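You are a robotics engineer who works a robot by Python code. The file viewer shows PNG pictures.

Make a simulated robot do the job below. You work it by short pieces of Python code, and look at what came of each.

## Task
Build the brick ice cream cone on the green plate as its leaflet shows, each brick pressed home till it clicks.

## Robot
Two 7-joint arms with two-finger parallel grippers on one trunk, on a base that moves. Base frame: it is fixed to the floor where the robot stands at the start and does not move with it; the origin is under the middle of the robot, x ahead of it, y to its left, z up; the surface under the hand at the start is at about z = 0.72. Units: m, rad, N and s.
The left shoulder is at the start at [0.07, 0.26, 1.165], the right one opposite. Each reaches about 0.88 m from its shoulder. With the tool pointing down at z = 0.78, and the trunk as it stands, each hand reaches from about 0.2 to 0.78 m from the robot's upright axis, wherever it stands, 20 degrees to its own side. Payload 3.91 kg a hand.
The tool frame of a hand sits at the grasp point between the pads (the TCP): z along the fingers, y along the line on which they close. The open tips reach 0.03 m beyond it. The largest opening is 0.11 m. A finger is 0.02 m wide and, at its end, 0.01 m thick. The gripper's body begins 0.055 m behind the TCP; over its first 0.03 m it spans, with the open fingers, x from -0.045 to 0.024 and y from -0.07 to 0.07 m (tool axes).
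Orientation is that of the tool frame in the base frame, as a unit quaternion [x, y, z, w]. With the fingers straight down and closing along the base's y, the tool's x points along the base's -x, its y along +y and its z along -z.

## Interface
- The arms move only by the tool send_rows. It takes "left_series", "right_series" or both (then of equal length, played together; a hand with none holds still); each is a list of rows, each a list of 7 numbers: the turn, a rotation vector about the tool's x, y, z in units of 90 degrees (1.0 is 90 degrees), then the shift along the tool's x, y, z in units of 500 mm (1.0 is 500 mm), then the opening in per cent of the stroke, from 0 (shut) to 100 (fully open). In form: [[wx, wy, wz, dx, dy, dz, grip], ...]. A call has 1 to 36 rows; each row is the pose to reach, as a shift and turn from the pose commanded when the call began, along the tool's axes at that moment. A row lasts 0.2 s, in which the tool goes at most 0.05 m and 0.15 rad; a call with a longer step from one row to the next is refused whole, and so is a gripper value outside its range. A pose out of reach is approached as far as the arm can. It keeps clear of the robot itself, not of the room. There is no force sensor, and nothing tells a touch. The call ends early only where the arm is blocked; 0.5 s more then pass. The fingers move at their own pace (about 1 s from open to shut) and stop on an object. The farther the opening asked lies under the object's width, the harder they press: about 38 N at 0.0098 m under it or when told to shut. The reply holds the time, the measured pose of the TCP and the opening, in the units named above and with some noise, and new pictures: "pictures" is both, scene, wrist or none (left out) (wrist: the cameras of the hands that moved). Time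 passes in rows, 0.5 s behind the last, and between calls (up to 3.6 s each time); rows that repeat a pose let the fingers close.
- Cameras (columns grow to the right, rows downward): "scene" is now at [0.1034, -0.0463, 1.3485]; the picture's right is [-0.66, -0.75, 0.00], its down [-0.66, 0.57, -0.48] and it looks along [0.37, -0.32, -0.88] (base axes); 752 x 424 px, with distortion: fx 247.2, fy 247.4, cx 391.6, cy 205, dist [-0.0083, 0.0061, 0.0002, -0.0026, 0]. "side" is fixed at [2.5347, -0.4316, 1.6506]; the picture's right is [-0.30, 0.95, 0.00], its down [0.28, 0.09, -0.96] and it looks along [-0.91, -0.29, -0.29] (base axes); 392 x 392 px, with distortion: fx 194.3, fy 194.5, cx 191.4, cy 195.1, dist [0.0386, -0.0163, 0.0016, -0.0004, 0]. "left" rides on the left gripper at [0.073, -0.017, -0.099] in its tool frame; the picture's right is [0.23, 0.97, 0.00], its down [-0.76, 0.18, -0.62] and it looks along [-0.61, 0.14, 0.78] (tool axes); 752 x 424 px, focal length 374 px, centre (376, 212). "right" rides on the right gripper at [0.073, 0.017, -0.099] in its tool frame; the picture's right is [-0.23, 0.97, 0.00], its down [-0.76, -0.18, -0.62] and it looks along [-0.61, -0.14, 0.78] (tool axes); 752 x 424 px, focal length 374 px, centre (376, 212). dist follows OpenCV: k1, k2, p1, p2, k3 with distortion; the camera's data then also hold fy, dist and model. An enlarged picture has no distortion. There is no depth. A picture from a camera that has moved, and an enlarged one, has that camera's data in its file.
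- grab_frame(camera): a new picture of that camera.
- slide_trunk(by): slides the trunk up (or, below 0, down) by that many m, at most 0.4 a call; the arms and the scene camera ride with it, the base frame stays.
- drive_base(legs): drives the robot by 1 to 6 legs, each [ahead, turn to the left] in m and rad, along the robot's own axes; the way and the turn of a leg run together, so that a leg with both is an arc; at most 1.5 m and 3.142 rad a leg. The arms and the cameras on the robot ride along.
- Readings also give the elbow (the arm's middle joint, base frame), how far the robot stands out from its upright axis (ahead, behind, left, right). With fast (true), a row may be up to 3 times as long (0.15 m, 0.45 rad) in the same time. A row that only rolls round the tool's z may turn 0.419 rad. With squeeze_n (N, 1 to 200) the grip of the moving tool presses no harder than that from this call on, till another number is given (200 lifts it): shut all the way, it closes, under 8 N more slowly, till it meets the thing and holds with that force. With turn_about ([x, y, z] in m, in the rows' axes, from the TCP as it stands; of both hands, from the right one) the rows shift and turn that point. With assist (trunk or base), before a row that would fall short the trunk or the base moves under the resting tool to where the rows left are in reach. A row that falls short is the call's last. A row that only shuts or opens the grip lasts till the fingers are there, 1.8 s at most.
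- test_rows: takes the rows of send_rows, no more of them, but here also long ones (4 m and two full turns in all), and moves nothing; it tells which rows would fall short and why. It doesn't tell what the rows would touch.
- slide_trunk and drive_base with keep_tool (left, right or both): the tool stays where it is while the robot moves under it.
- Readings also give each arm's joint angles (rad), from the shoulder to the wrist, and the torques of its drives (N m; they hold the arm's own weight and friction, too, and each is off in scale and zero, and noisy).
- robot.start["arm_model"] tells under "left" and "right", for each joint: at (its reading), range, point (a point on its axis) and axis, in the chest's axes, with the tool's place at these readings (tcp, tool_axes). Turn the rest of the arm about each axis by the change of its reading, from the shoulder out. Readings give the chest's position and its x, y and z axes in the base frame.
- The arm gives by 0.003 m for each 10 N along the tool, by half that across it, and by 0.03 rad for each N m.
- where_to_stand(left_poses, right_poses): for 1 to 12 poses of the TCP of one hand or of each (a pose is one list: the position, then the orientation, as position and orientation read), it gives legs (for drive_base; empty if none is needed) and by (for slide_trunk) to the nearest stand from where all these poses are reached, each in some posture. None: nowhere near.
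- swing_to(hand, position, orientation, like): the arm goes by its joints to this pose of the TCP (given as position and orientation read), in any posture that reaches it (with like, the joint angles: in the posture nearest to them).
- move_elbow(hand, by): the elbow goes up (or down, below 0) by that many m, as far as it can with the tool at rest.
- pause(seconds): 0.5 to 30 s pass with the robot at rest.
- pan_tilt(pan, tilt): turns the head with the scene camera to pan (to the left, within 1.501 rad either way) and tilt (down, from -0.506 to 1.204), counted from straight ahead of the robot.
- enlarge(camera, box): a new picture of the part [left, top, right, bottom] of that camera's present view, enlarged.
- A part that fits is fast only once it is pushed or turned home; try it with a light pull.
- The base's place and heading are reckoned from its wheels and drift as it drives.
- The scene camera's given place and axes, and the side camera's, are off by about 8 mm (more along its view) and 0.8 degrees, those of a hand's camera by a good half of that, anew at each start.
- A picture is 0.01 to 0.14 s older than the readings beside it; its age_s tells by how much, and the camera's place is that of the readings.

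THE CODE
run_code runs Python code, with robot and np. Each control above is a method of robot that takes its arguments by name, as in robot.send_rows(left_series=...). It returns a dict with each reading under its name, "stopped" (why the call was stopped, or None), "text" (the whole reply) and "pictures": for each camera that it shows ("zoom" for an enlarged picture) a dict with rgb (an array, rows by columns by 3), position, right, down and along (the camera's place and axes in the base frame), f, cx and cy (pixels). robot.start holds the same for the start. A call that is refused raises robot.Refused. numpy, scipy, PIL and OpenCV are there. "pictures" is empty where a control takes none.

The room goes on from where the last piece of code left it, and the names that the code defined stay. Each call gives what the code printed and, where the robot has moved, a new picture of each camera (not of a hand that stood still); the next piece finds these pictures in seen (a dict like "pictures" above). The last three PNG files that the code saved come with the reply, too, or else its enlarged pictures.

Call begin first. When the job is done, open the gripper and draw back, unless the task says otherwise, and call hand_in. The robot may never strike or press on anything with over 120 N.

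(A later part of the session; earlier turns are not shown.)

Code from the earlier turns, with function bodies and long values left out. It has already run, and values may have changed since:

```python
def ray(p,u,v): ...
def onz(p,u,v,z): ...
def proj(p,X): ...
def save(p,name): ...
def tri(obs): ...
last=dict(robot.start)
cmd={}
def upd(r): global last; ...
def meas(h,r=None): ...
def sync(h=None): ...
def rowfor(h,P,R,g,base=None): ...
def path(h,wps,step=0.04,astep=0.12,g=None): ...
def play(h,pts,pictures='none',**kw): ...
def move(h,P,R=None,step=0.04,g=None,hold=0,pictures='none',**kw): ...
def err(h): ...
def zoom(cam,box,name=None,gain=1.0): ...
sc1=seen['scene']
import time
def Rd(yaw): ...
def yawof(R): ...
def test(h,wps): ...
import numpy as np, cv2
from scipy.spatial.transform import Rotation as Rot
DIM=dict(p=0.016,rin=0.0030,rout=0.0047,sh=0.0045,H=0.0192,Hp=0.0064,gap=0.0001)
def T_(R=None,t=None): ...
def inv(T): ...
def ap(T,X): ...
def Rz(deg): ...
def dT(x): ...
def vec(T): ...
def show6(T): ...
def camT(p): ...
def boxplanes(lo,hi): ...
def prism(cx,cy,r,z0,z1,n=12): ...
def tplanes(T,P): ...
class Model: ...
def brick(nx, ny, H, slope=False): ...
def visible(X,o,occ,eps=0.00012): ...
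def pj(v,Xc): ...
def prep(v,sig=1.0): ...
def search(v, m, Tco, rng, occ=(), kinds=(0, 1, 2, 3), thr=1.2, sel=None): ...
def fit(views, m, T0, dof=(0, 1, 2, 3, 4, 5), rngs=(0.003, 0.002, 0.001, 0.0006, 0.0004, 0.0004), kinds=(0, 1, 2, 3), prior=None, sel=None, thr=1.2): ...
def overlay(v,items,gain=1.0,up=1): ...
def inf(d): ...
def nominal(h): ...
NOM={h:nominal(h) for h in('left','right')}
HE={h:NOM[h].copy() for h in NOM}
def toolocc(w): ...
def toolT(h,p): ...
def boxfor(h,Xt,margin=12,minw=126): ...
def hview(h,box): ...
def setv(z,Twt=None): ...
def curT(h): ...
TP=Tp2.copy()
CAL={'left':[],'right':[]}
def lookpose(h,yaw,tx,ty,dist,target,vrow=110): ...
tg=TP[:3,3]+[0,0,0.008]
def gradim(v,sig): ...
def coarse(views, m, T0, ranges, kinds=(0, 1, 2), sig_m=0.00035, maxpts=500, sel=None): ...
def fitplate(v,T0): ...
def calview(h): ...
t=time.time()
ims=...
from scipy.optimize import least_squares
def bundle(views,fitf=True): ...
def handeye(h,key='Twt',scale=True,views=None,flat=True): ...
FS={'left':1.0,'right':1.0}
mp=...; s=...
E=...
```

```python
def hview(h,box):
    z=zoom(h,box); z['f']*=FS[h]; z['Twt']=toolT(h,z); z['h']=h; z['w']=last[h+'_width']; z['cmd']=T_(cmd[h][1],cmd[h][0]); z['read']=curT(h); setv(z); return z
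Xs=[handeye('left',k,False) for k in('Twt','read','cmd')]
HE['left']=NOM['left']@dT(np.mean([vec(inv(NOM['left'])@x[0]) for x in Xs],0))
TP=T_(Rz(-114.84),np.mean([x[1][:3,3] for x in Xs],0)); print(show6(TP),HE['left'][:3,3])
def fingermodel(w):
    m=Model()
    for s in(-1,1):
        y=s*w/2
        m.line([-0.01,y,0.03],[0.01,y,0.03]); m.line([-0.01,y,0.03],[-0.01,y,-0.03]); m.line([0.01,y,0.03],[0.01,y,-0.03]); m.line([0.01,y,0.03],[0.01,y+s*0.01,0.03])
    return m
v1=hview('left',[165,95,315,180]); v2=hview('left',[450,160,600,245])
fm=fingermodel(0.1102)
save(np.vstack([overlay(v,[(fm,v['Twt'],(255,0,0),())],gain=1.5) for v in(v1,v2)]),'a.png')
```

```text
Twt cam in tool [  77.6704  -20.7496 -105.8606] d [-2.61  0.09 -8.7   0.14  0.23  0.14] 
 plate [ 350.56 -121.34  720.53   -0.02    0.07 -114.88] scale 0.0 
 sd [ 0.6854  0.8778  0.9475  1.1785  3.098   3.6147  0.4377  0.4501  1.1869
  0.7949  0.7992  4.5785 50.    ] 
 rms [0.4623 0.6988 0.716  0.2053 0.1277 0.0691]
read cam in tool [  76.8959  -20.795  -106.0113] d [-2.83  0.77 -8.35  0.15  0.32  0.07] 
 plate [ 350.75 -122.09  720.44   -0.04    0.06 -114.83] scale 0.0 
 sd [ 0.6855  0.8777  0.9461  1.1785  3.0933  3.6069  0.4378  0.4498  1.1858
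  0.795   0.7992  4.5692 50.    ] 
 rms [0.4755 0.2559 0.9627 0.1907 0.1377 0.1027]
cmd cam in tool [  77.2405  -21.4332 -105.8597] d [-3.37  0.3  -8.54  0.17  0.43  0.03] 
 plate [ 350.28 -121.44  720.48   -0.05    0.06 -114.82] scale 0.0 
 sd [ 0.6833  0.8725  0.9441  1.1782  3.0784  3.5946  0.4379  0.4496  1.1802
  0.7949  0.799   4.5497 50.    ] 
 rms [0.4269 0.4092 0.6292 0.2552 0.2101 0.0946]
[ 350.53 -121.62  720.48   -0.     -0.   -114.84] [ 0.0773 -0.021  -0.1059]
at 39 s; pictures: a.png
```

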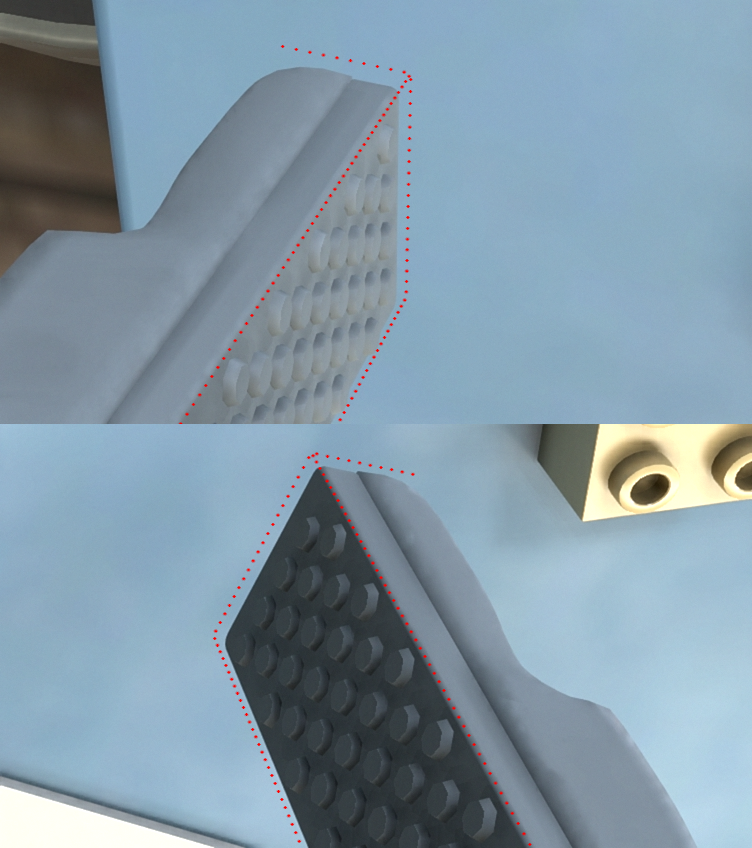

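```python
ZT=0.7205
def sc_xy(u,v,z=0.74):
    return onz(sc1,u,v,z)[:2]+SOFF
pc=np.mean([onz(sc1,u,v,0.727) for u,v in[(317,216),(363,204),(368,226),(321,238)]],0); SOFF=TP[:2,3]-pc[:2]; print(SOFF)
G=dict(tanA=sc_xy(325,257),tanB=sc_xy(327,165),orange=sc_xy(291,159,0.728),pink=sc_xy(293,197),wplate=sc_xy(259,191,0.728),white=sc_xy(317,128),pslope=sc_xy(273,125),bslope=sc_xy(291,256),brown=np.array([0.552,-0.358]),cherry=sc_xy(543,190,0.73))
print(G)
MOD=dict(tanA=(2,2,'H',0),tanB=(2,2,'H',0),tan4=(4,2,'H',0),orange=(6,2,'Hp',0),pink=(3,2,'H',0),brown=(3,2,'H',0),pslope=(2,2,'H',1),bslope=(2,2,'H',1),white=(2,2,'H',0),white4=(4,2,'H',0),wplate=(2,2,'Hp',0))
def model(n):
    a=MOD[n]; return brick(a[0],a[1],DIM[a[2]],bool(a[3]))
POSE={}
def locate(h,n,T0=None,rxy=0.010,ryaw=45,name='a.png',margin=0.008):
    m=model(n)
    T0=POSE.get(n) if T0 is None else T0
    pts=np.vstack([ap(T0,m.X)+d for d in np.array([[1,1,0],[1,-1,0],[-1,1,0],[-1,-1,0]])*(margin+rxy/2)])
    v=hview(h,boxfor(h,ap(inv(T_(cmd[h][1],cmd[h][0])),pts),margin=2)); setv(v,v['cmd'])
    T=T0
    if ryaw>6 or rxy>0.005: T,s=coarse([v],m,T0,{0:(rxy,0.001),1:(rxy,0.001),5:(np.radians(ryaw),np.radians(3))},sig_m=0.0006,maxpts=250)
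    T,s=coarse([v],m,T,{0:(0.004,0.0005),1:(0.004,0.0005),2:(0.002,0.002),5:(np.radians(4),np.radians(2))},maxpts=300)
    T,I=fit([v],m,T,dof=(0,1,2,5),rngs=(0.001,0.0008,0.0006,0.0004,0.0004),kinds=(0,1,2))
    cam=inv(v['Tcw'])[:3,3];c=T[:3,3]+[0,0,DIM[MOD[n][2]]];dz=ZT-T[2,3]
    Tf=T.copy();Tf[:3,3]+=(c-cam)*dz/(c-cam)[2]
    print(n,show6(T),'->',show6(Tf)[:3],inf(I),'score',round(s,2))
    POSE[n]=Tf
    if name: save(overlay(v,[(m,T,(255,0,0))],gain=1.3),name)
    return v,T
POSE['tanA']=T_(Rz(65),np.r_[G['tanA'],ZT])
P,R=lookpose('left',65,0,0,0.2,np.r_[G['tanA'],0.735])
r=move('left',P,R,hold=2)
v,T=locate('left','tanA')
```

```text
[0.0058 0.0155]
{'tanA': array([ 0.3014, -0.0297]), 'tanB': array([ 0.5086, -0.1967]), 'orange': array([ 0.6076, -0.1356]), 'pink': array([ 0.4911, -0.0673]), 'wplate': array([ 0.5802, -0.01  ]), 'white': array([ 0.6379, -0.2581]), 'pslope': array([ 0.7426, -0.1665]), 'bslope': array([0.3609, 0.0285]), 'brown': array([ 0.552, -0.358]), 'cherry': array([ 0.0299, -0.5851])}
tanA [299.32 -28.79 721.98   0.     0.    84.22] -> [299.17 -29.42 720.5 ] {'n': 310, 'rms': 0.05, 'frac': 0.97, 'sd': array([0.12, 0.03, 0.26, 0.  , 0.  , 0.13])} score 0.85
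at 40 s; pictures: scene, left, side, a.png
```

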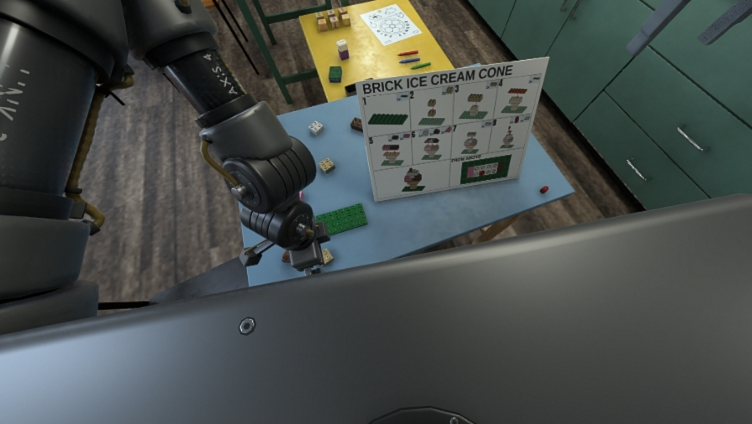

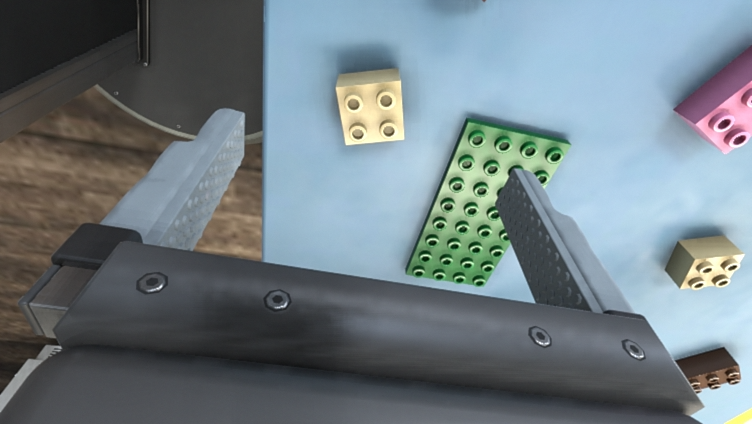

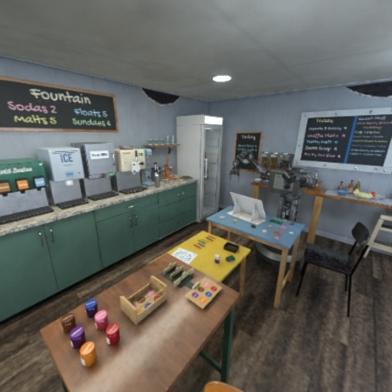

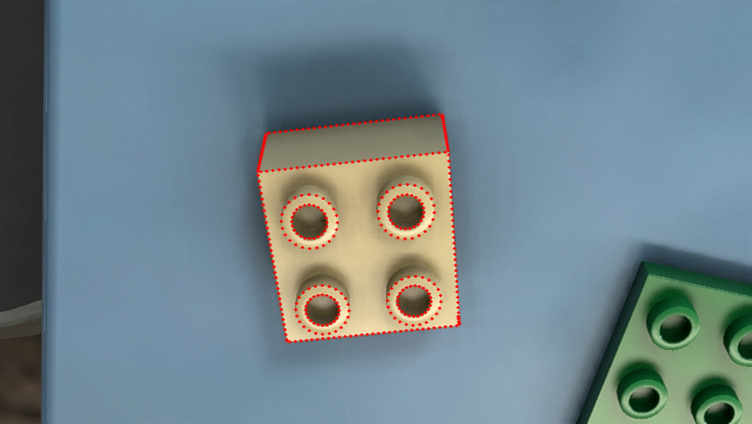

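```python
def setgrip(h,g,pictures='none',**kw):
    P,R=cmd[h]; return play(h,[(P,R,g)],pictures,**kw)
def wrap(a): return (a+180)%360-180
def graspyaw(n,pref,sym):
    y=yawof(POSE[n][:3,:3]); c=[y+k*sym for k in range(int(360/sym))]; return wrap(min(c,key=lambda a:abs(wrap(a-pref))))
def approach(h,n,yaw,tip,dx=0.0,g=52,zh=0.79):
    c=POSE[n][:3,3]-Rd(yaw)[:,0]*dx
    move(h,[c[0],c[1],zh],Rd(yaw),g=g,hold=4)
    locate(h,n,rxy=0.003,ryaw=3,name='a.png')
    yaw=graspyaw(n,yaw,90); c=POSE[n][:3,3]-Rd(yaw)[:,0]*dx
    move(h,[c[0],c[1],zh-0.005],Rd(yaw))
    r=move(h,[c[0],c[1],ZT+0.03+tip],Rd(yaw),step=0.008,hold=2)
    v,T=locate(h,n,rxy=0.003,ryaw=3,name='b.png')
    print('brick in tool',show6(inv(v['cmd'])@T@T_(Rd(yaw-yawof(T[:3,:3])))),'err',err(h))
    return r
yaw=graspyaw('tanA',65,90)
r=approach('left','tanA',yaw,0.007)
```

```text
tanA [299.45 -28.13 721.38   0.     0.    83.94] -> [299.52 -28.57 720.5 ] {'n': 311, 'rms': 0.046, 'frac': 0.9, 'sd': array([0.11, 0.04, 0.23, 0.  , 0.  , 0.13])} score 0.87
tanA [298.95 -28.45 720.64   0.     0.    84.2 ] -> [298.96 -28.54 720.5 ] {'n': 318, 'rms': 0.05, 'frac': 0.94, 'sd': array([0.12, 0.04, 0.19, 0.  , 0.  , 0.14])} score 0.84
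brick in tool [ 0.05 -0.58 36.86 -0.   -0.    0.  ] err (array([ 0.179 , -1.4336,  0.2   ]), array([ 0.0766, -0.0852, -0.1064]))
at 44 s; pictures: scene, left, side, a.png, b.png
```

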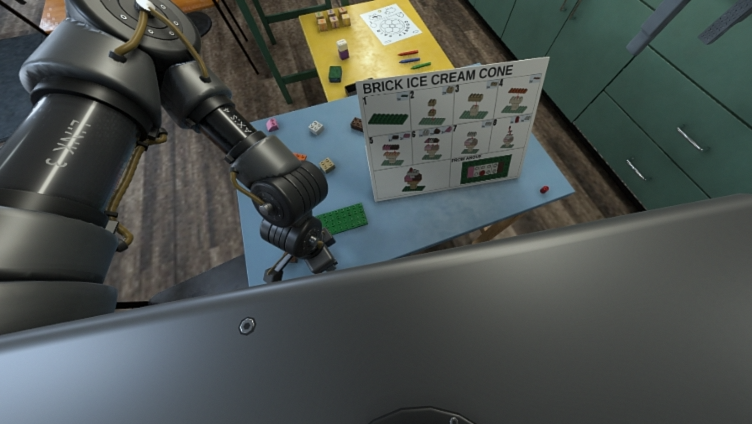

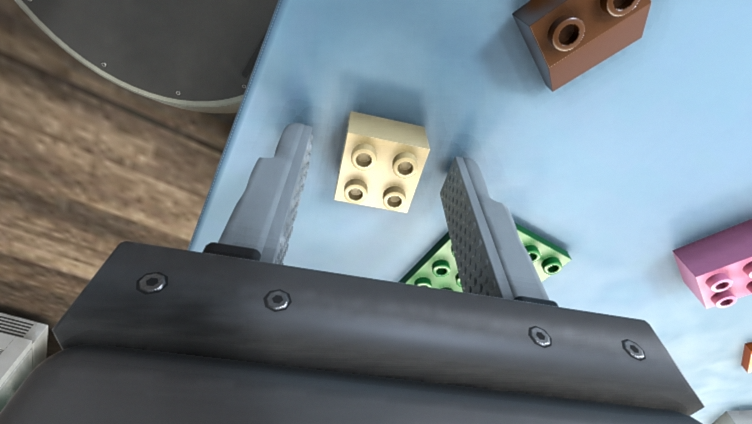

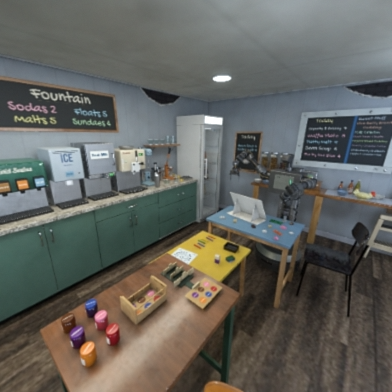

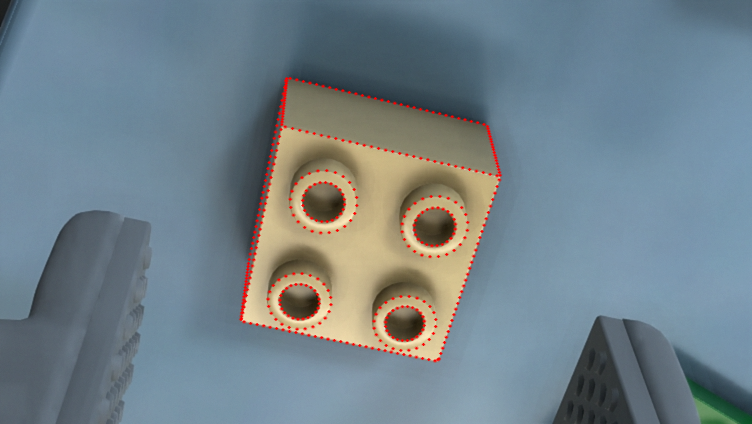

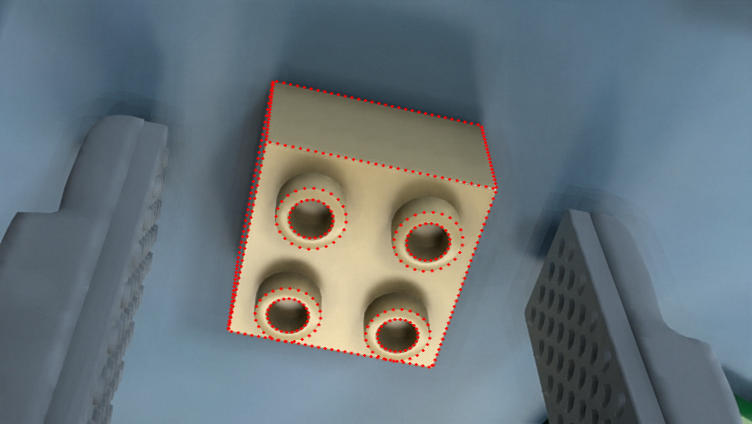

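```python
FLIP=T_(np.diag([1.,-1,-1]))
HELD={}
def toolview(h,box):
    v=hview(h,box); setv(v,np.eye(4)); return v
def inhand(h,n,T0=None,name='a.png',m=None,kinds=(0,1,2,3)):
    m=m or model(n); T0=HELD[h][1] if T0 is None else T0
    v=toolview(h,boxfor(h,ap(T0,m.X),margin=14))
    T,s=coarse([v],m,T0,{0:(0.003,0.0005),1:(0.0015,0.0005),2:(0.003,0.001),4:(np.radians(3),np.radians(1.5))},maxpts=300,kinds=kinds)
    T,I=fit([v],m,T,rngs=(0.001,0.0008,0.0006,0.0004,0.0004),kinds=kinds)
    HELD[h]=(n,T); fl=T_(Rz(180 if T[0,0]<0 else 0))
    print('in hand',show6(T@fl@FLIP),inf(I),'w',last[h+'_width'])
    if name: save(overlay(v,[(m,T,(255,0,0))],gain=1.3),name)
    return v
def grasp(h,n,lift=0.05,**kw):
    T0=inv(T_(cmd[h][1],cmd[h][0]))@POSE[n]
    if not MOD[n][3]:
        k=round(np.degrees(np.arctan2(T0[1,0],T0[0,0]))/90); T0=T0@T_(Rz(90*k))
    T0[1,3]=0
    r=setgrip(h,0,**kw); print('width',r[h+'_width'])
    r=move(h,cmd[h][0]+[0,0,0.01],step=0.005)
    r=move(h,cmd[h][0]+[0,0,lift-0.01],step=0.02,hold=1)
    return inhand(h,n,T0)
v=grasp('left','tanA')
```

```text
width 0.0303
in hand [-0.13  0.19 36.95 -0.68 -0.05 -0.44] {'n': 286, 'rms': 0.054, 'frac': 0.98, 'sd': array([0.12, 0.11, 0.2 , 0.29, 0.19, 0.21])} w 0.0303
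at 47 s; pictures: scene, left, side, a.png
```

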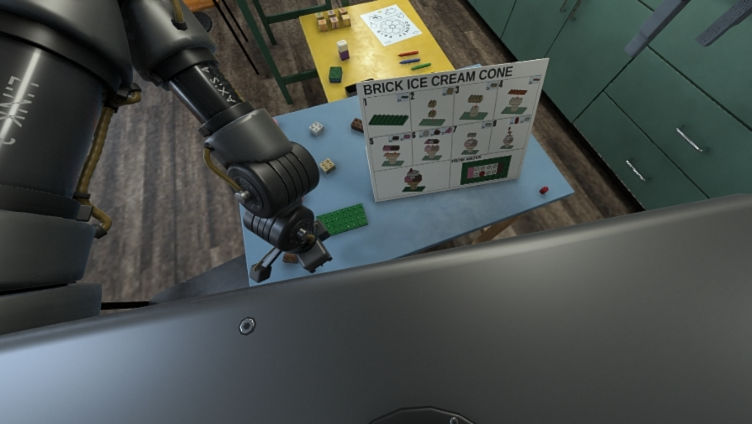

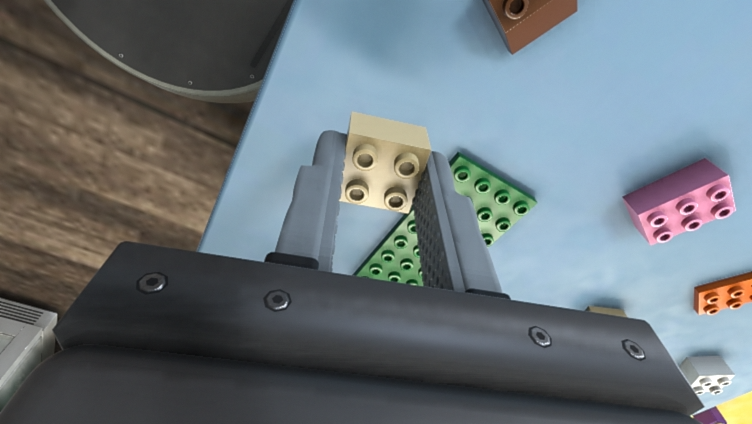

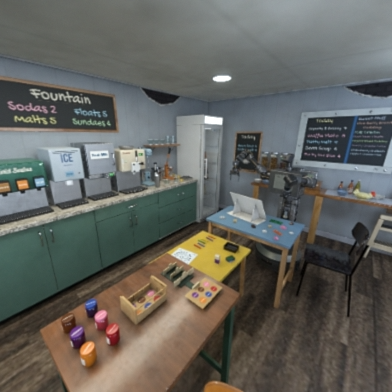

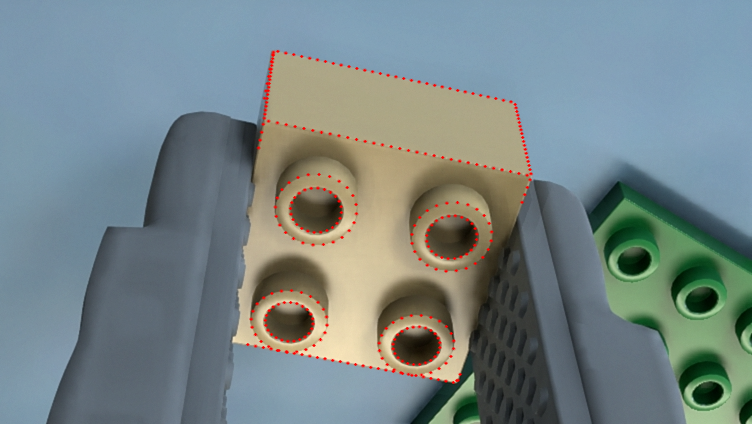

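```python
def targets():
    H,Hp=DIM['H'],DIM['Hp']
    t=dict(tanA=(0,0,Hp,0),tanB=(0,0,Hp+H,0),tan4=(0,0,Hp+2*H,0),orange=(0,0,Hp+3*H,0),pink=(-.024,0,2*Hp+3*H,0),brown=(.024,0,2*Hp+3*H,0),
      pslope=(-.032,0,2*Hp+4*H,180),white=(0,0,2*Hp+4*H,0),bslope=(.032,0,2*Hp+4*H,0),white4=(0,0,2*Hp+5*H,0),wplate=(0,0,2*Hp+6*H,0),cherry=(-.008,-.008,3*Hp+6*H,0))
    return {k:T_(Rz(v[3]),v[:3]) for k,v in t.items()}
TG=targets(); BUILT=[]
def structure(names=None):
    m=Model().merge(mp,np.eye(4))
    for n in (BUILT if names is None else names): m.merge(model(n),TG[n])
    return m
def cmdT(h): return T_(cmd[h][1],cmd[h][0])
PY={'left':180,'right':0}   # tool x against the plate's x when placing
def tgt(h):
    n,Ttb=HELD[h]; T=TG[n]
    if MOD[n][3]: return T
    a=np.degrees(np.arctan2(Ttb[1,0],Ttb[0,0]))   # brick x in tool (tool z is down)
    k=round((PY[h]-a)/90); return T@T_(Rz(90*k))
def placepose(h,hz,Tp=None):
    n,Ttb=HELD[h]; Tp=TP if Tp is None else Tp
    Tb=Tp@tgt(h)@T_(None,[0,0,hz])
    v=vec(Ttb@T_(Rz(-90*round(np.degrees(np.arctan2(Ttb[1,0],Ttb[0,0]))/-90)))@FLIP)[3:]
    R=(Tb@inv(Ttb))[:3,:3]; tilt=Rot.from_matrix(Rd(yawof(R)).T@R).as_rotvec()
    tilt=np.sign(tilt)*np.maximum(np.abs(tilt)-np.radians(0.5),0)
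    R=Rd(yawof(R))@Rot.from_rotvec(tilt).as_matrix()
    return Tb[:3,3]-R@Ttb[:3,3],R
def look(h,name='a.png',wide=False,refit=True,gain=1.3):
    ms=structure(); T0=inv(cmdT(h))@TP; held=HELD.get(h)
    X=ap(T0,ms.X); X=X[visible(X,HE[h][:3,3],toolocc(last[h+'_width']))]
    V=[toolview(h,boxfor(h,X,margin=6))]
    if held:
        mb=model(held[0]); Xn=ap(held[1],mb.X)
        vz=toolview(h,boxfor(h,np.vstack([Xn,ap(T0@tgt(h)@T_(None,[0,0,-0.008]),mb.X)]),margin=12)); V.append(vz)
        Tb=held[1]
        if refit:
            if refit=='wide': Tb,s=coarse([vz],mb,Tb,{0:(0.002,0.0005),2:(0.005,0.0005),4:(np.radians(4),np.radians(2))},maxpts=300)
            Tb,Ib=fit([vz],mb,Tb,rngs=(0.0008,0.0006,0.0004,0.0004),prior=[.001,.0005,.002,.01,.02,.01]); HELD[h]=(held[0],Tb)
        oc=[tplanes(inv(HE[h])@Tb,P+[0,0,0,0.0008]) for P in mb.occ]
        Vs=[dict(v,occ=v['occ']+oc) for v in V]
    else: Vs=V
    T=T0
    if wide: T,s=coarse(Vs[:1],ms,T,{0:(0.006,0.0007),1:(0.006,0.0007),2:(0.003,0.0015),5:(0.03,0.015)})
    else: T,s=coarse(Vs[:1],ms,T,{0:(0.0024,0.0006),1:(0.0024,0.0006),2:(0.003,0.001)})
    T,I=fit(Vs,ms,T,rngs=(0.0008,0.0006,0.0004,0.0004),kinds=(0,1,2),prior=[.01,.01,.01,.005,.005,.05])
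    out=dict(Ttp=T,Twp=cmdT(h)@T,V=V)
    print('plate',show6(out['Twp']),I['n'],I['frac'],I['rms'])
    if held:
        out['rel']=rel=inv(T@tgt(h))@Tb
        e=T_((inv(T)@T@tgt(h))[:3,:3]); print(' brick-target (plate axes mm,deg)',show6(e@rel@inv(e)),'| in hand',(Tb[:3,3]*1000).round(2),(Ib['frac'] if refit else ''))
    if name:
        ims=[overlay(v,[(ms,T,(255,0,0),vs['occ'])]+([(mb,Tb,(0,0,255))] if held else []),gain=gain) for v,vs in zip(V,Vs)]
        save(np.vstack(ims),name)
    return out
def servo(h,hz,n=2,tol=0.00025,**kw):
    global TP
    for i in range(n+1):
        o=look(h,**kw); kw['wide']=False
        rel=o['rel']; e=rel[:3,3]-[0,0,hz]; ey=yawof(rel[:3,:3])
        Tw=o['Twp']; TP=T_(Rz(yawof(Tw[:3,:3])),Tw[:3,3])
        if (np.abs(e[:2]).max()<tol and abs(e[2])<0.001 and abs(ey)<0.35) or i==n: break
        Rw=(Tw@tgt(h))[:3,:3]; d=-Rw@e; Rc=Rz(-ey); pb=ap(cmdT(h),HELD[h][1][:3,3])
        move(h,pb+d+Rc@(cmd[h][0]-pb),Rc@cmd[h][1],step=0.005,hold=2)
    return o
P,R=placepose('left',0.035); print(P,yawof(R))
r=move('left',P+[0,0,0.01],R,step=0.03); r=move('left',*placepose('left',0.02),step=0.01,hold=2)
o=servo('left',0.008,wide=True)
```

```text
[ 0.3505 -0.1215  0.7988] 64.71586584074764
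plate [ 349.75 -122.74  720.45   -0.38    0.02 -114.91] 1023 0.94 0.06
 brick-target (plate axes mm,deg) [-1.4   0.03 20.32  0.53  0.21  0.05] | in hand [ 0.05  0.06 36.67] 0.95
plate [ 350.82 -122.46  719.89   -0.4     0.02 -114.98] 1035 0.94 0.061
 brick-target (plate axes mm,deg) [ 0.65 -0.89  8.68  0.47  0.22  0.05] | in hand [ 0.11  0.03 36.56] 0.95
plate [ 350.11 -122.01  720.18   -0.39    0.   -115.02] 998 0.93 0.057
 brick-target (plate axes mm,deg) [ 0.11  0.82  7.69  0.4   0.23 -0.01] | in hand [ 0.11  0.01 36.57] 0.95
at 51 s; pictures: scene, left, side, a.png
```

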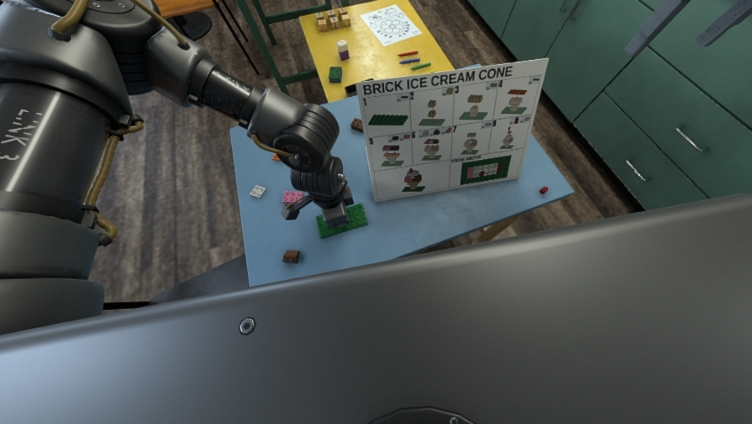

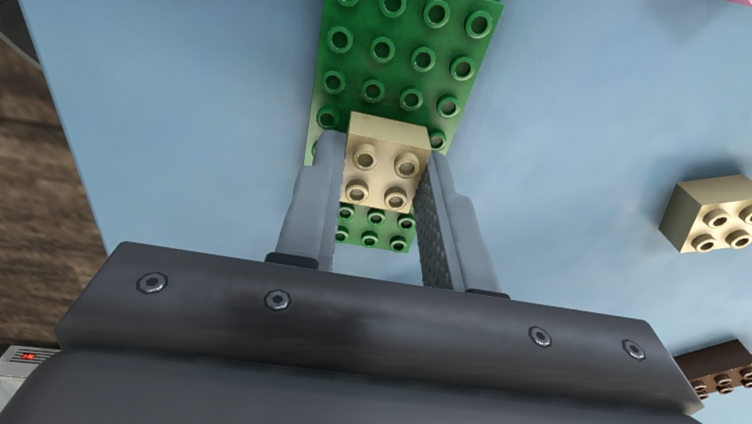

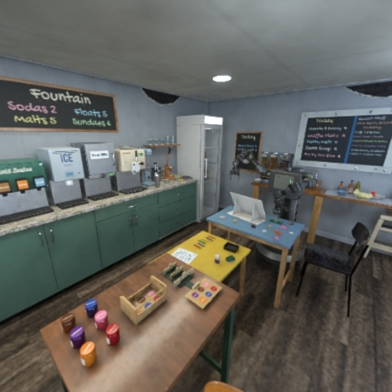

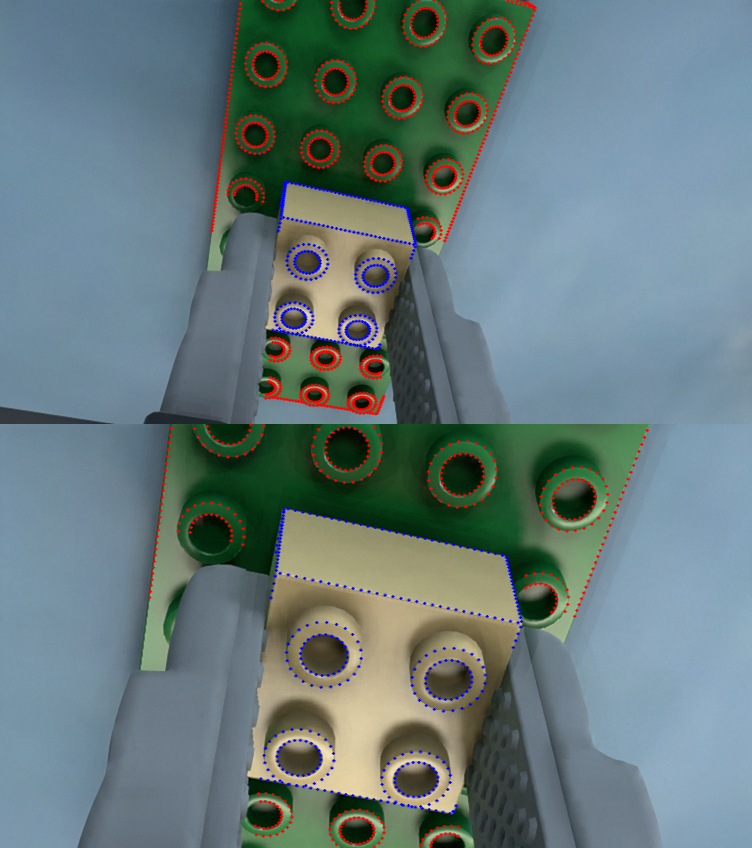

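```python
import io,contextlib
def qlook(h,**kw):
    with contextlib.redirect_stdout(io.StringIO()): o=look(h,name=None,**kw)
    return o
def relp(h,o):
    e=T_(tgt(h)[:3,:3]); return show6(e@o['rel']@inv(e))
for i in range(4):
    upd(robot.pause(seconds=0.7)); o=qlook('left'); print(last['time'],relp('left',o),err('left')[0])
ey=TP[:3,1]
for i in range(4):
    move('left',cmd['left'][0]-ey*0.0003,hold=2); o=qlook('left'); print('step',last['time'],relp('left',o),err('left')[0])
```

```text
52.0 [ 0.14  0.71  7.76  0.38  0.21 -0.  ] [ 0.0759  0.3493 -0.0407]
52.7 [ 0.18  0.73  7.73  0.38  0.2  -0.02] [ 0.0759  0.3493 -0.0407]
53.4 [ 0.16  0.71  7.75  0.35  0.19 -0.03] [ 0.0759  0.3493 -0.0407]
54.1 [ 0.16  0.7   7.75  0.34  0.2  -0.03] [ 0.0759  0.3493 -0.0407]
step 54.8 [ 0.16  0.71  7.77  0.32  0.21 -0.03] [ 0.3477  0.2224 -0.0407]
step 55.5 [-0.01 -0.13  7.63  0.32  0.19 -0.02] [0.0196 0.5955 0.1593]
step 56.2 [-0.01 -0.2   7.61  0.31  0.21 -0.05] [0.1914 0.4686 0.1593]
step 56.9 [-0.15 -0.93  7.49  0.3   0.15 -0.03] [-0.7367  0.7417 -2.1407]
at 57 s; pictures: scene, side, 128_zoom.png, 130_zoom.png, 131_zoom.png
```

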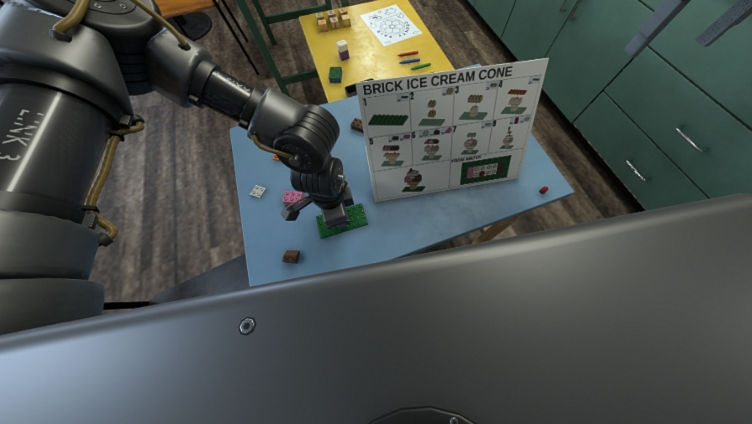

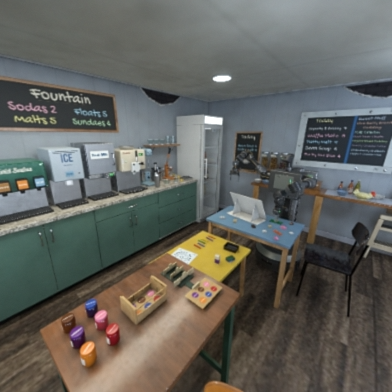

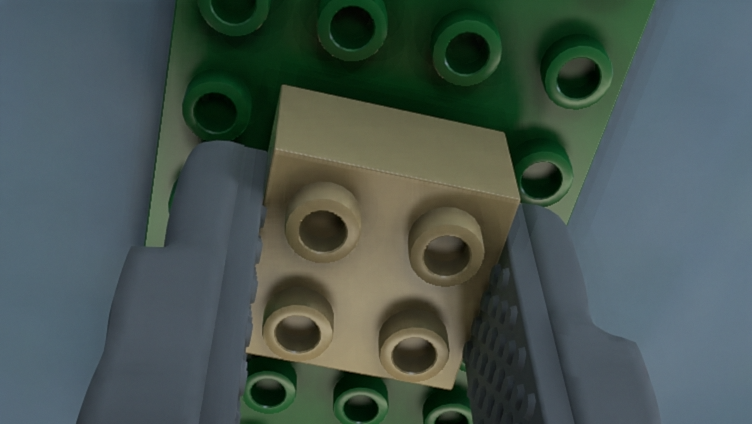

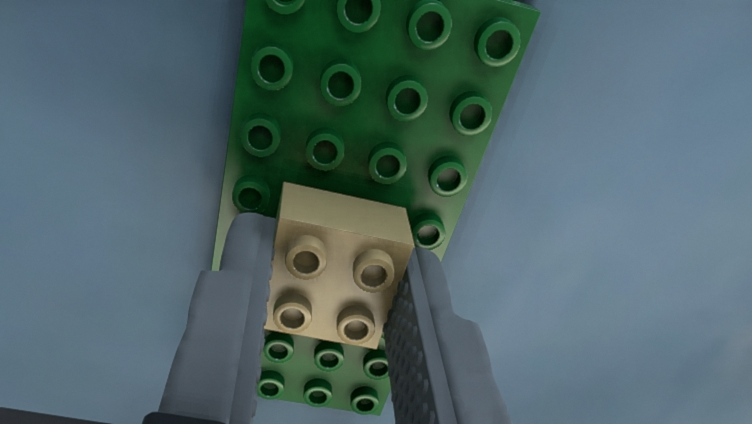

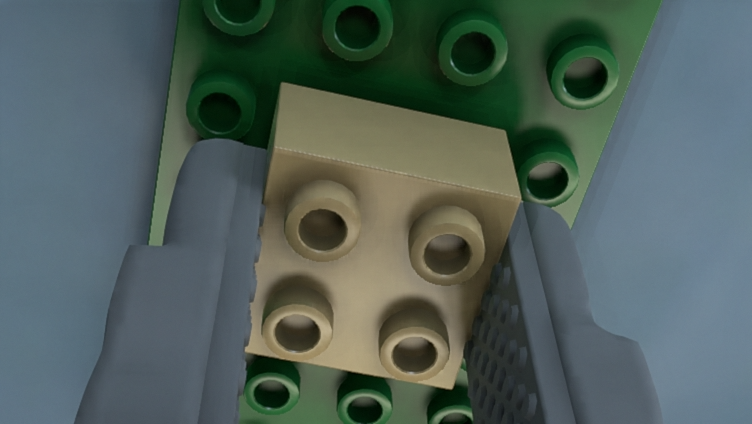

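```python
def correct(h,o,hz,gain=0.7):
    rel=o['rel']; e=rel[:3,3]-[0,0,hz]; ey=yawof(rel[:3,:3]); e[:2]*=np.where(np.abs(e[:2])>0.0012,1,gain)
    Rw=(o['Twp']@tgt(h))[:3,:3]; d=-Rw@e; Rc=Rz(-ey*(abs(ey)>0.2)); pb=ap(cmdT(h),HELD[h][1][:3,3])
    move(h,pb+d+Rc@(cmd[h][0]-pb),Rc@cmd[h][1],step=0.005,hold=2)
def servo(h,hz,n=5,tol=0.0004,**kw):
    global TP
    for i in range(n+1):
        o=look(h,**kw); kw['wide']=False
        rel=o['rel']; e=rel[:3,3]-[0,0,hz]; ey=yawof(rel[:3,:3])
        Tw=o['Twp']; TP=T_(Rz(yawof(Tw[:3,:3])),Tw[:3,3])
        if (np.abs(e[:2]).max()<tol and abs(e[2])<0.001 and abs(ey)<0.4) or i==n: break
        correct(h,o,hz)
    return o
def cmdh(h):  # commanded height of the held brick over its seat
    return (ap(cmdT(h),GR[h][:3,3])[2]-(TP@tgt(h))[2,3])*1000
GR={}
def down(h,dz,name='a.png',step=0.002,refit='wide'):
    r=move(h,cmd[h][0]-[0,0,dz/1000],step=step,hold=2)
    with contextlib.redirect_stdout(io.StringIO()): o=look(h,name=name,refit=refit)
    print('cmd h %.1f'%cmdh(h),'rel',relp(h,o),'hand',show6(inv(GR[h])@HELD[h][1]),'err',err(h)[0].round(1),'tq',last[h+'_joint torques'][:4],'plate',show6(o['Twp'])[[0,1,5]])
    return o
o=servo('left',0.006); GR['left']=HELD['left'][1].copy()
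for i in range(4): o=down('left',1.5)
```

```text
plate [ 350.46 -122.42  720.42   -0.35    0.06 -115.03] 1019 0.93 0.061
 brick-target (plate axes mm,deg) [-0.15 -0.94  7.5   0.27  0.14 -0.04] | in hand [ 0.12 -0.06 36.52] 0.98
plate [ 350.38 -122.07  720.01   -0.38   -0.02 -115.01] 991 0.93 0.059
 brick-target (plate axes mm,deg) [ 0.26 -0.04  6.38  0.23  0.21 -0.06] | in hand [ 0.11 -0.04 36.54] 0.98
cmd h 4.9 rel [ 0.43  0.2   4.87  0.21  0.19 -0.06] hand [-0.01  0.02 -0.03  0.05  0.   -0.  ] err [0.  0.3 0.1] tq [19.1, 0.66, 5.66, 1.01] plate [ 350.21 -121.81 -115.02]
cmd h 3.4 rel [ 0.49  0.16  4.72  0.17  0.3  -0.07] hand [-0.01  0.02 -0.05  0.06 -0.01  0.  ] err [-0.1  0.1  1.4] tq [18.95, 0.64, 5.58, 0.95] plate [ 350.27 -121.79 -115.  ]
cmd h 1.9 rel [ 0.48  0.14  4.7   0.13  0.39 -0.09] hand [-0.    0.03 -0.04  0.09 -0.02 -0.01] err [-0.1  0.1  2.9] tq [17.83, 0.35, 5.25, 0.7] plate [ 350.28 -121.81 -114.99]
cmd h 0.4 rel [ 0.54  0.15  4.66  0.05  0.33 -0.14] hand [-0.02  0.02 -0.06  0.07 -0.   -0.01] err [0.  0.1 4.4] tq [16.28, 0.71, 4.2, 0.45] plate [ 350.31 -121.77 -114.94]
at 60 s; pictures: scene, side, a.png
```

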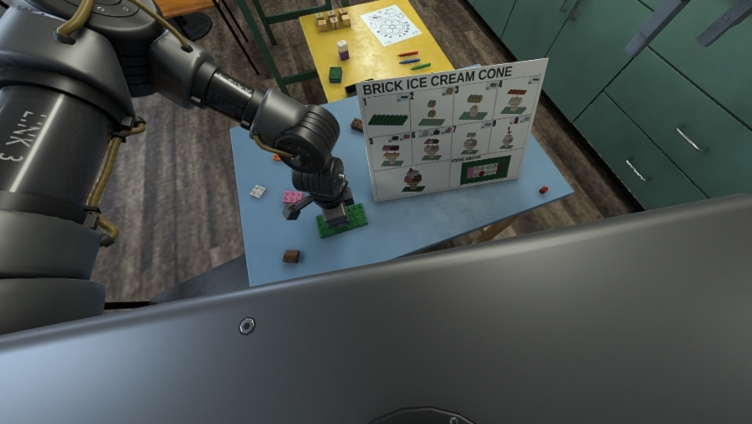

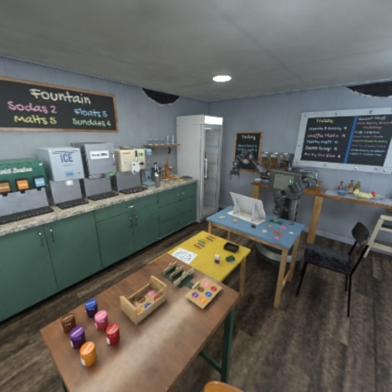

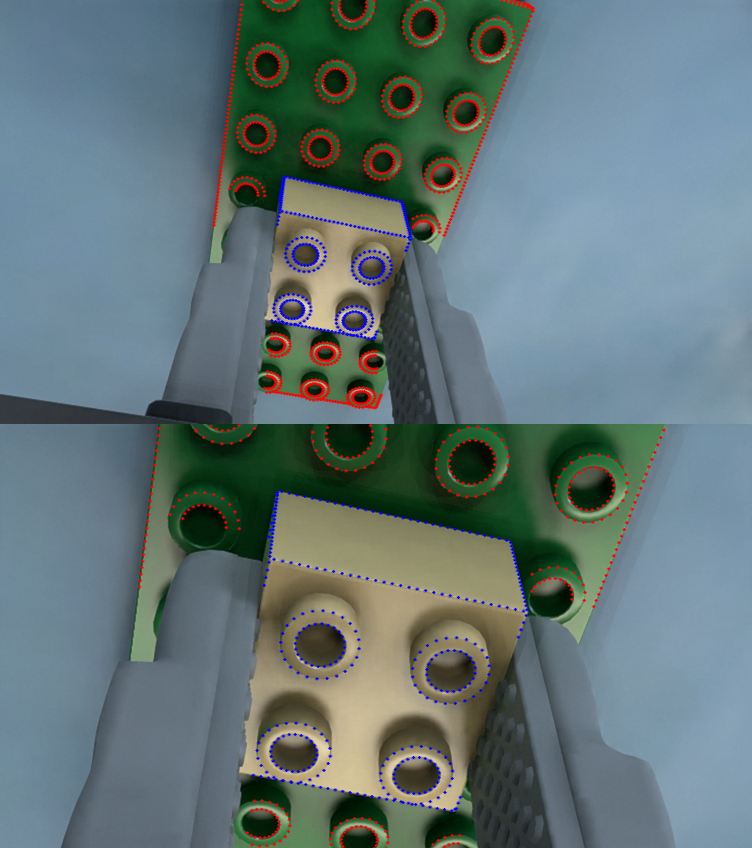

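```python
for i in range(3): o=down('left',1.5)
```

```text
cmd h -1.1 rel [ 0.52  0.14  4.69  0.03  0.29 -0.15] hand [-0.02  0.03 -0.05  0.09 -0.02 -0.02] err [0.  0.1 5.9] tq [15.25, 0.85, 2.63, -0.12] plate [ 350.31 -121.78 -114.94]
cmd h -2.6 rel [ 0.53  0.14  4.63  0.01  0.51 -0.15] hand [-0.01  0.03 -0.04  0.11 -0.04 -0.02] err [-0.1  0.   7.3] tq [14.69, 0.18, 2.74, 0.01] plate [ 350.3  -121.8  -114.94]
cmd h -4.1 rel [ 1.72  1.25  1.42  0.17  0.3  -0.23] hand [-0.02  0.02 -0.05  0.07 -0.05 -0.  ] err [-0.1  0.   8.8] tq [13.53, 0.28, 1.9, -0.55] plate [ 349.82 -120.21 -114.84]
at 63 s; pictures: scene, side, a.png
```

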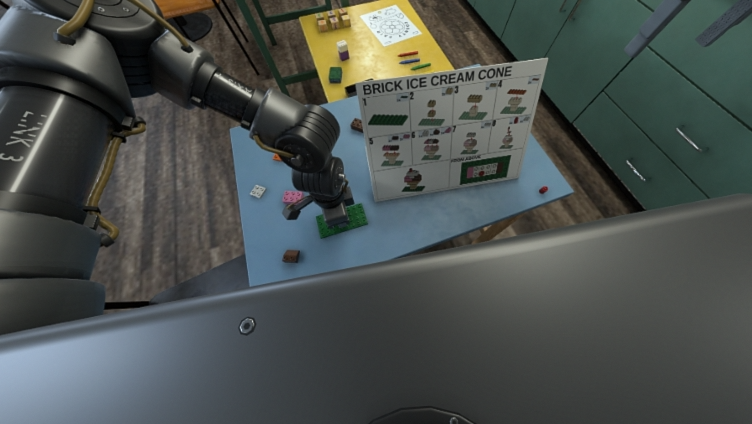

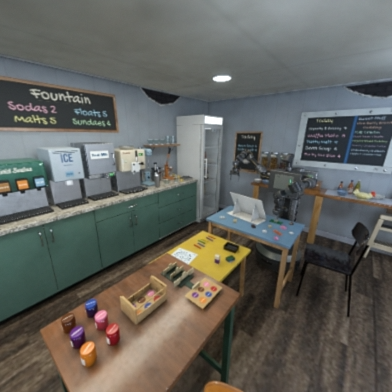

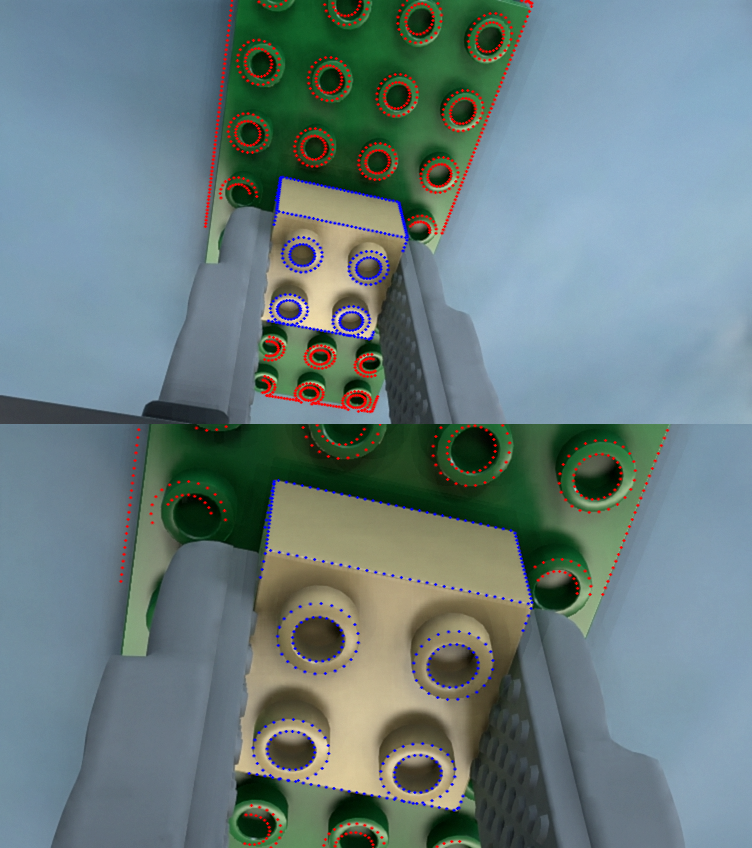

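```python
def actT(h):
    T=cmdT(h); d=meas(h)[0]-cmd[h][0]
    if np.linalg.norm(d)>0.0018: T=T_(T[:3,:3],meas(h)[0])
    return T
def look(h,name='a.png',wide=False,refit=True,gain=1.3):
    ms=structure(); A=actT(h); T0=inv(A)@TP; held=HELD.get(h)
    X=ap(T0,ms.X); X=X[visible(X,HE[h][:3,3],toolocc(last[h+'_width']))]
    V=[toolview(h,boxfor(h,X,margin=6))]
    if held:
        mb=model(held[0]); Xn=ap(held[1],mb.X)
        vz=toolview(h,boxfor(h,np.vstack([Xn,ap(T0@tgt(h)@T_(None,[0,0,-0.008]),mb.X)]),margin=12)); V.append(vz)
        Tb=held[1]
        if refit:
            Tb,Ib=fit([vz],mb,Tb,rngs=(0.0008,0.0006,0.0004,0.0004),prior=[.001,.0005,.002,.01,.02,.01])
            if Ib['frac']<0.8 or refit=='wide':
                T2,s=coarse([vz],mb,held[1],{0:(0.002,0.0005),2:(0.005,0.0005),4:(np.radians(4),np.radians(2))},maxpts=300)
                T2,I2=fit([vz],mb,T2,rngs=(0.0008,0.0006,0.0004,0.0004),prior=[.001,.0005,.002,.01,.02,.01])
                if I2['frac']>Ib['frac']+0.02: Tb,Ib=T2,I2
            HELD[h]=(held[0],Tb)
        oc=[tplanes(inv(HE[h])@Tb,P+[0,0,0,0.0008]) for P in mb.occ]
        Vs=[dict(v,occ=v['occ']+oc) for v in V]
    else: Vs=V
    best=None
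    for rg in ([] if wide else [{0:(0.0024,0.0006),1:(0.0024,0.0006),2:(0.003,0.001)}])+[{0:(0.006,0.0007),1:(0.006,0.0007),2:(0.006,0.0015),5:(0.03,0.015)}]:
        T,s=coarse(Vs[:1],ms,T0,rg)
        T,I=fit(Vs,ms,T,rngs=(0.0008,0.0006,0.0004,0.0004),kinds=(0,1,2),prior=[.01,.01,.01,.005,.005,.05])
        if best is None or I['frac']>best[1]['frac']: best=(T,I)
        if I['frac']>0.7: break
    T,I=best
    out=dict(Ttp=T,Twp=A@T,V=V,frac=I['frac'],bfrac=Ib['frac'] if held and refit else None)
    print('plate',show6(out['Twp']),I['n'],I['frac'],I['rms'])
    if held:
        out['rel']=rel=inv(T@tgt(h))@Tb
        print(' brick-target (plate axes mm,deg)',relp(h,out),'| in hand',(Tb[:3,3]*1000).round(2),out['bfrac'])
    if name:
        ims=[overlay(v,[(ms,T,(255,0,0),vs['occ'])]+([(mb,Tb,(0,0,255))] if held else []),gain=gain) for v,vs in zip(V,Vs)]
        save(np.vstack(ims),name)
    return out
def down(h,dz,dx=0,dy=0,name='a.png',step=0.002,refit=True):
    r=move(h,cmd[h][0]+TP[:3,:3]@np.array([dx,dy,-dz])/1000,step=step,hold=2)
    with contextlib.redirect_stdout(io.StringIO()): o=look(h,name=name,refit=refit)
    print('h %.1f'%cmdh(h),'rel',relp(h,o),'slip',show6(inv(GR[h])@HELD[h][1])[[0,2,4]],'err',err(h)[0].round(1),'tq',last[h+'_joint torques'][:4],'pl',show6(o['Twp'])[[0,1,5]],o['frac'],o['bfrac'])
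    return o
o=down('left',0)
o=down('left',-9.5)
o=down('left',0,dx=-0.7)
for i in range(3): o=down('left',1.5)
```

```text
h -4.1 rel [ 0.53  0.16  4.65  0.09  0.44 -0.14] slip [ 0.01 -0.02 -0.07] err [-0.1  0.   8.8] tq [13.46, 1.27, 1.89, -0.3] pl [ 350.22 -121.74 -114.93] 0.93 0.98
h 5.4 rel [-0.22  0.52  6.39 -0.01 -0.05 -0.09] slip [0.05 0.08 0.05] err [ 1.5 -0.4  1.5] tq [19.72, 0.85, 5.99, 1.16] pl [ 351.21 -122.56 -115.  ] 0.93 0.98
h 5.4 rel [-0.12  0.67  6.38 -0.04 -0.05 -0.11] slip [0.05 0.08 0.05] err [ 1.3 -1.1  1.4] tq [18.9, 0.72, 5.94, 0.72] pl [ 351.2 -122.5 -115. ] 0.92 0.98
h 3.9 rel [-0.27 -0.2   4.45 -0.08  0.   -0.11] slip [ 0.02 -0.01  0.01] err [ 0.4 -1.   0.1] tq [19.3, 0.53, 5.3, 0.75] pl [ 350.59 -121.91 -114.99] 0.93 0.96
h 2.4 rel [-0.31 -0.19  3.97 -0.09 -0.08  0.02] slip [ 0.01 -0.01  0.02] err [ 0.9 -0.7  1.3] tq [18.43, 0.29, 5.27, 0.57] pl [ 350.56 -121.93 -115.14] 0.92 0.98
h 0.9 rel [-0.26 -0.17  3.55 -0.04 -0.    0.04] slip [-0.   -0.05  0.02] err [1.3 0.5 1.8] tq [17.81, 0.55, 4.58, 0.85] pl [ 351.88 -121.42 -115.14] 0.92 0.98
at 68 s; pictures: scene, side, a.png
```

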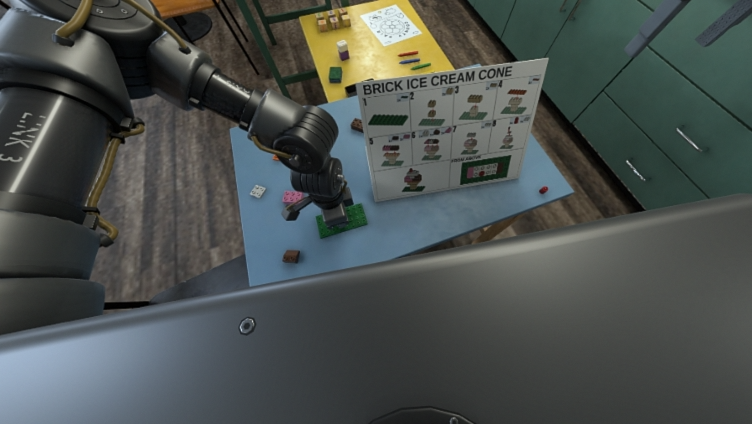

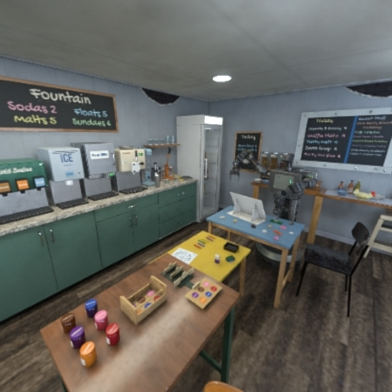

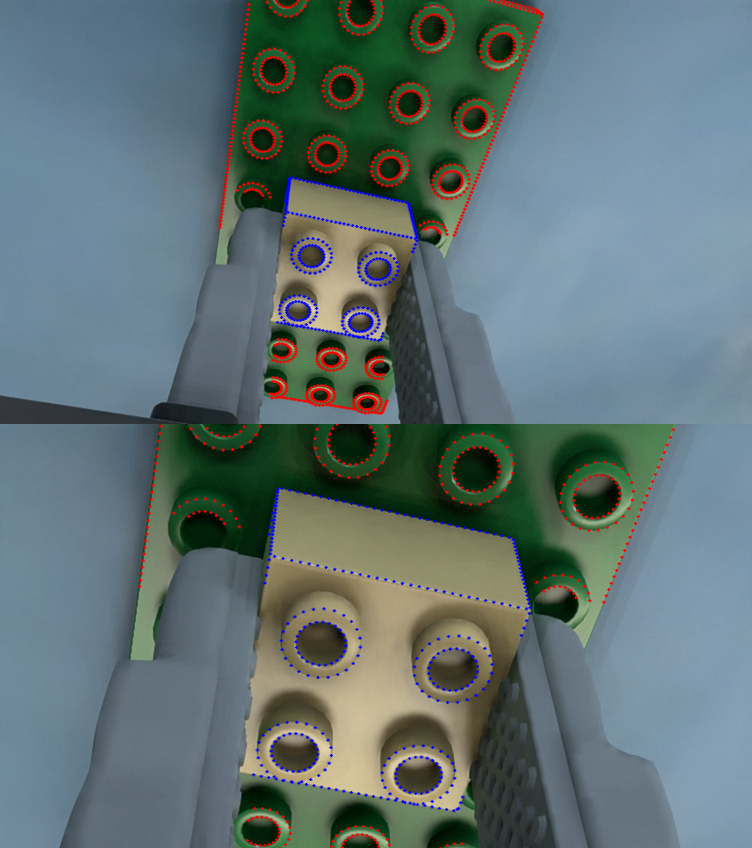

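```python
for i in range(6):
    o=down('left',1.5)
    if o['rel'][2,3]<0.0004: break
```

```text
h -0.6 rel [-0.25 -0.15  3.19  0.02  0.12  0.05] slip [-0.02 -0.11 -0.08] err [1.2 0.5 3. ] tq [16.65, 0.25, 4.16, 0.54] pl [ 351.78 -121.44 -115.14] 0.92 0.98
h -2.1 rel [-0.25 -0.15  1.23 -0.03  0.02  0.08] slip [-0.05 -0.1   0.04] err [1.3 0.2 3.1] tq [16.19, 1.04, 4.21, 0.23] pl [ 351.86 -121.76 -115.15] 0.92 0.98
h -3.6 rel [-0.28 -0.15  0.65  0.16 -0.13  0.1 ] slip [-0.03 -0.01  0.13] err [-0.5  1.1  4.6] tq [14.9, 0.51, 4.26, 1.02] pl [ 350.07 -120.86 -115.15] 0.92 0.96
h -5.1 rel [-0.28 -0.15  0.7   0.16 -0.21  0.1 ] slip [-0.01  0.04  0.21] err [-0.4  1.1  6.1] tq [15.92, 0.31, 3.47, -0.2] pl [ 350.17 -120.85 -115.15] 0.92 0.96
h -6.6 rel [-0.28 -0.15  0.69  0.17 -0.2   0.09] slip [-0.02  0.02  0.19] err [-0.4  1.1  7.6] tq [14.57, 0.76, 2.25, -0.23] pl [ 350.17 -120.85 -115.15] 0.92 0.95
h -8.1 rel [-0.29 -0.15  0.71  0.19 -0.24  0.1 ] slip [-0.01  0.05  0.23] err [-0.4  1.1  9.1] tq [13.72, 0.84, 1.51, -0.24] pl [ 350.17 -120.85 -115.16] 0.92 0.97
at 72 s; pictures: scene, side, a.png
```

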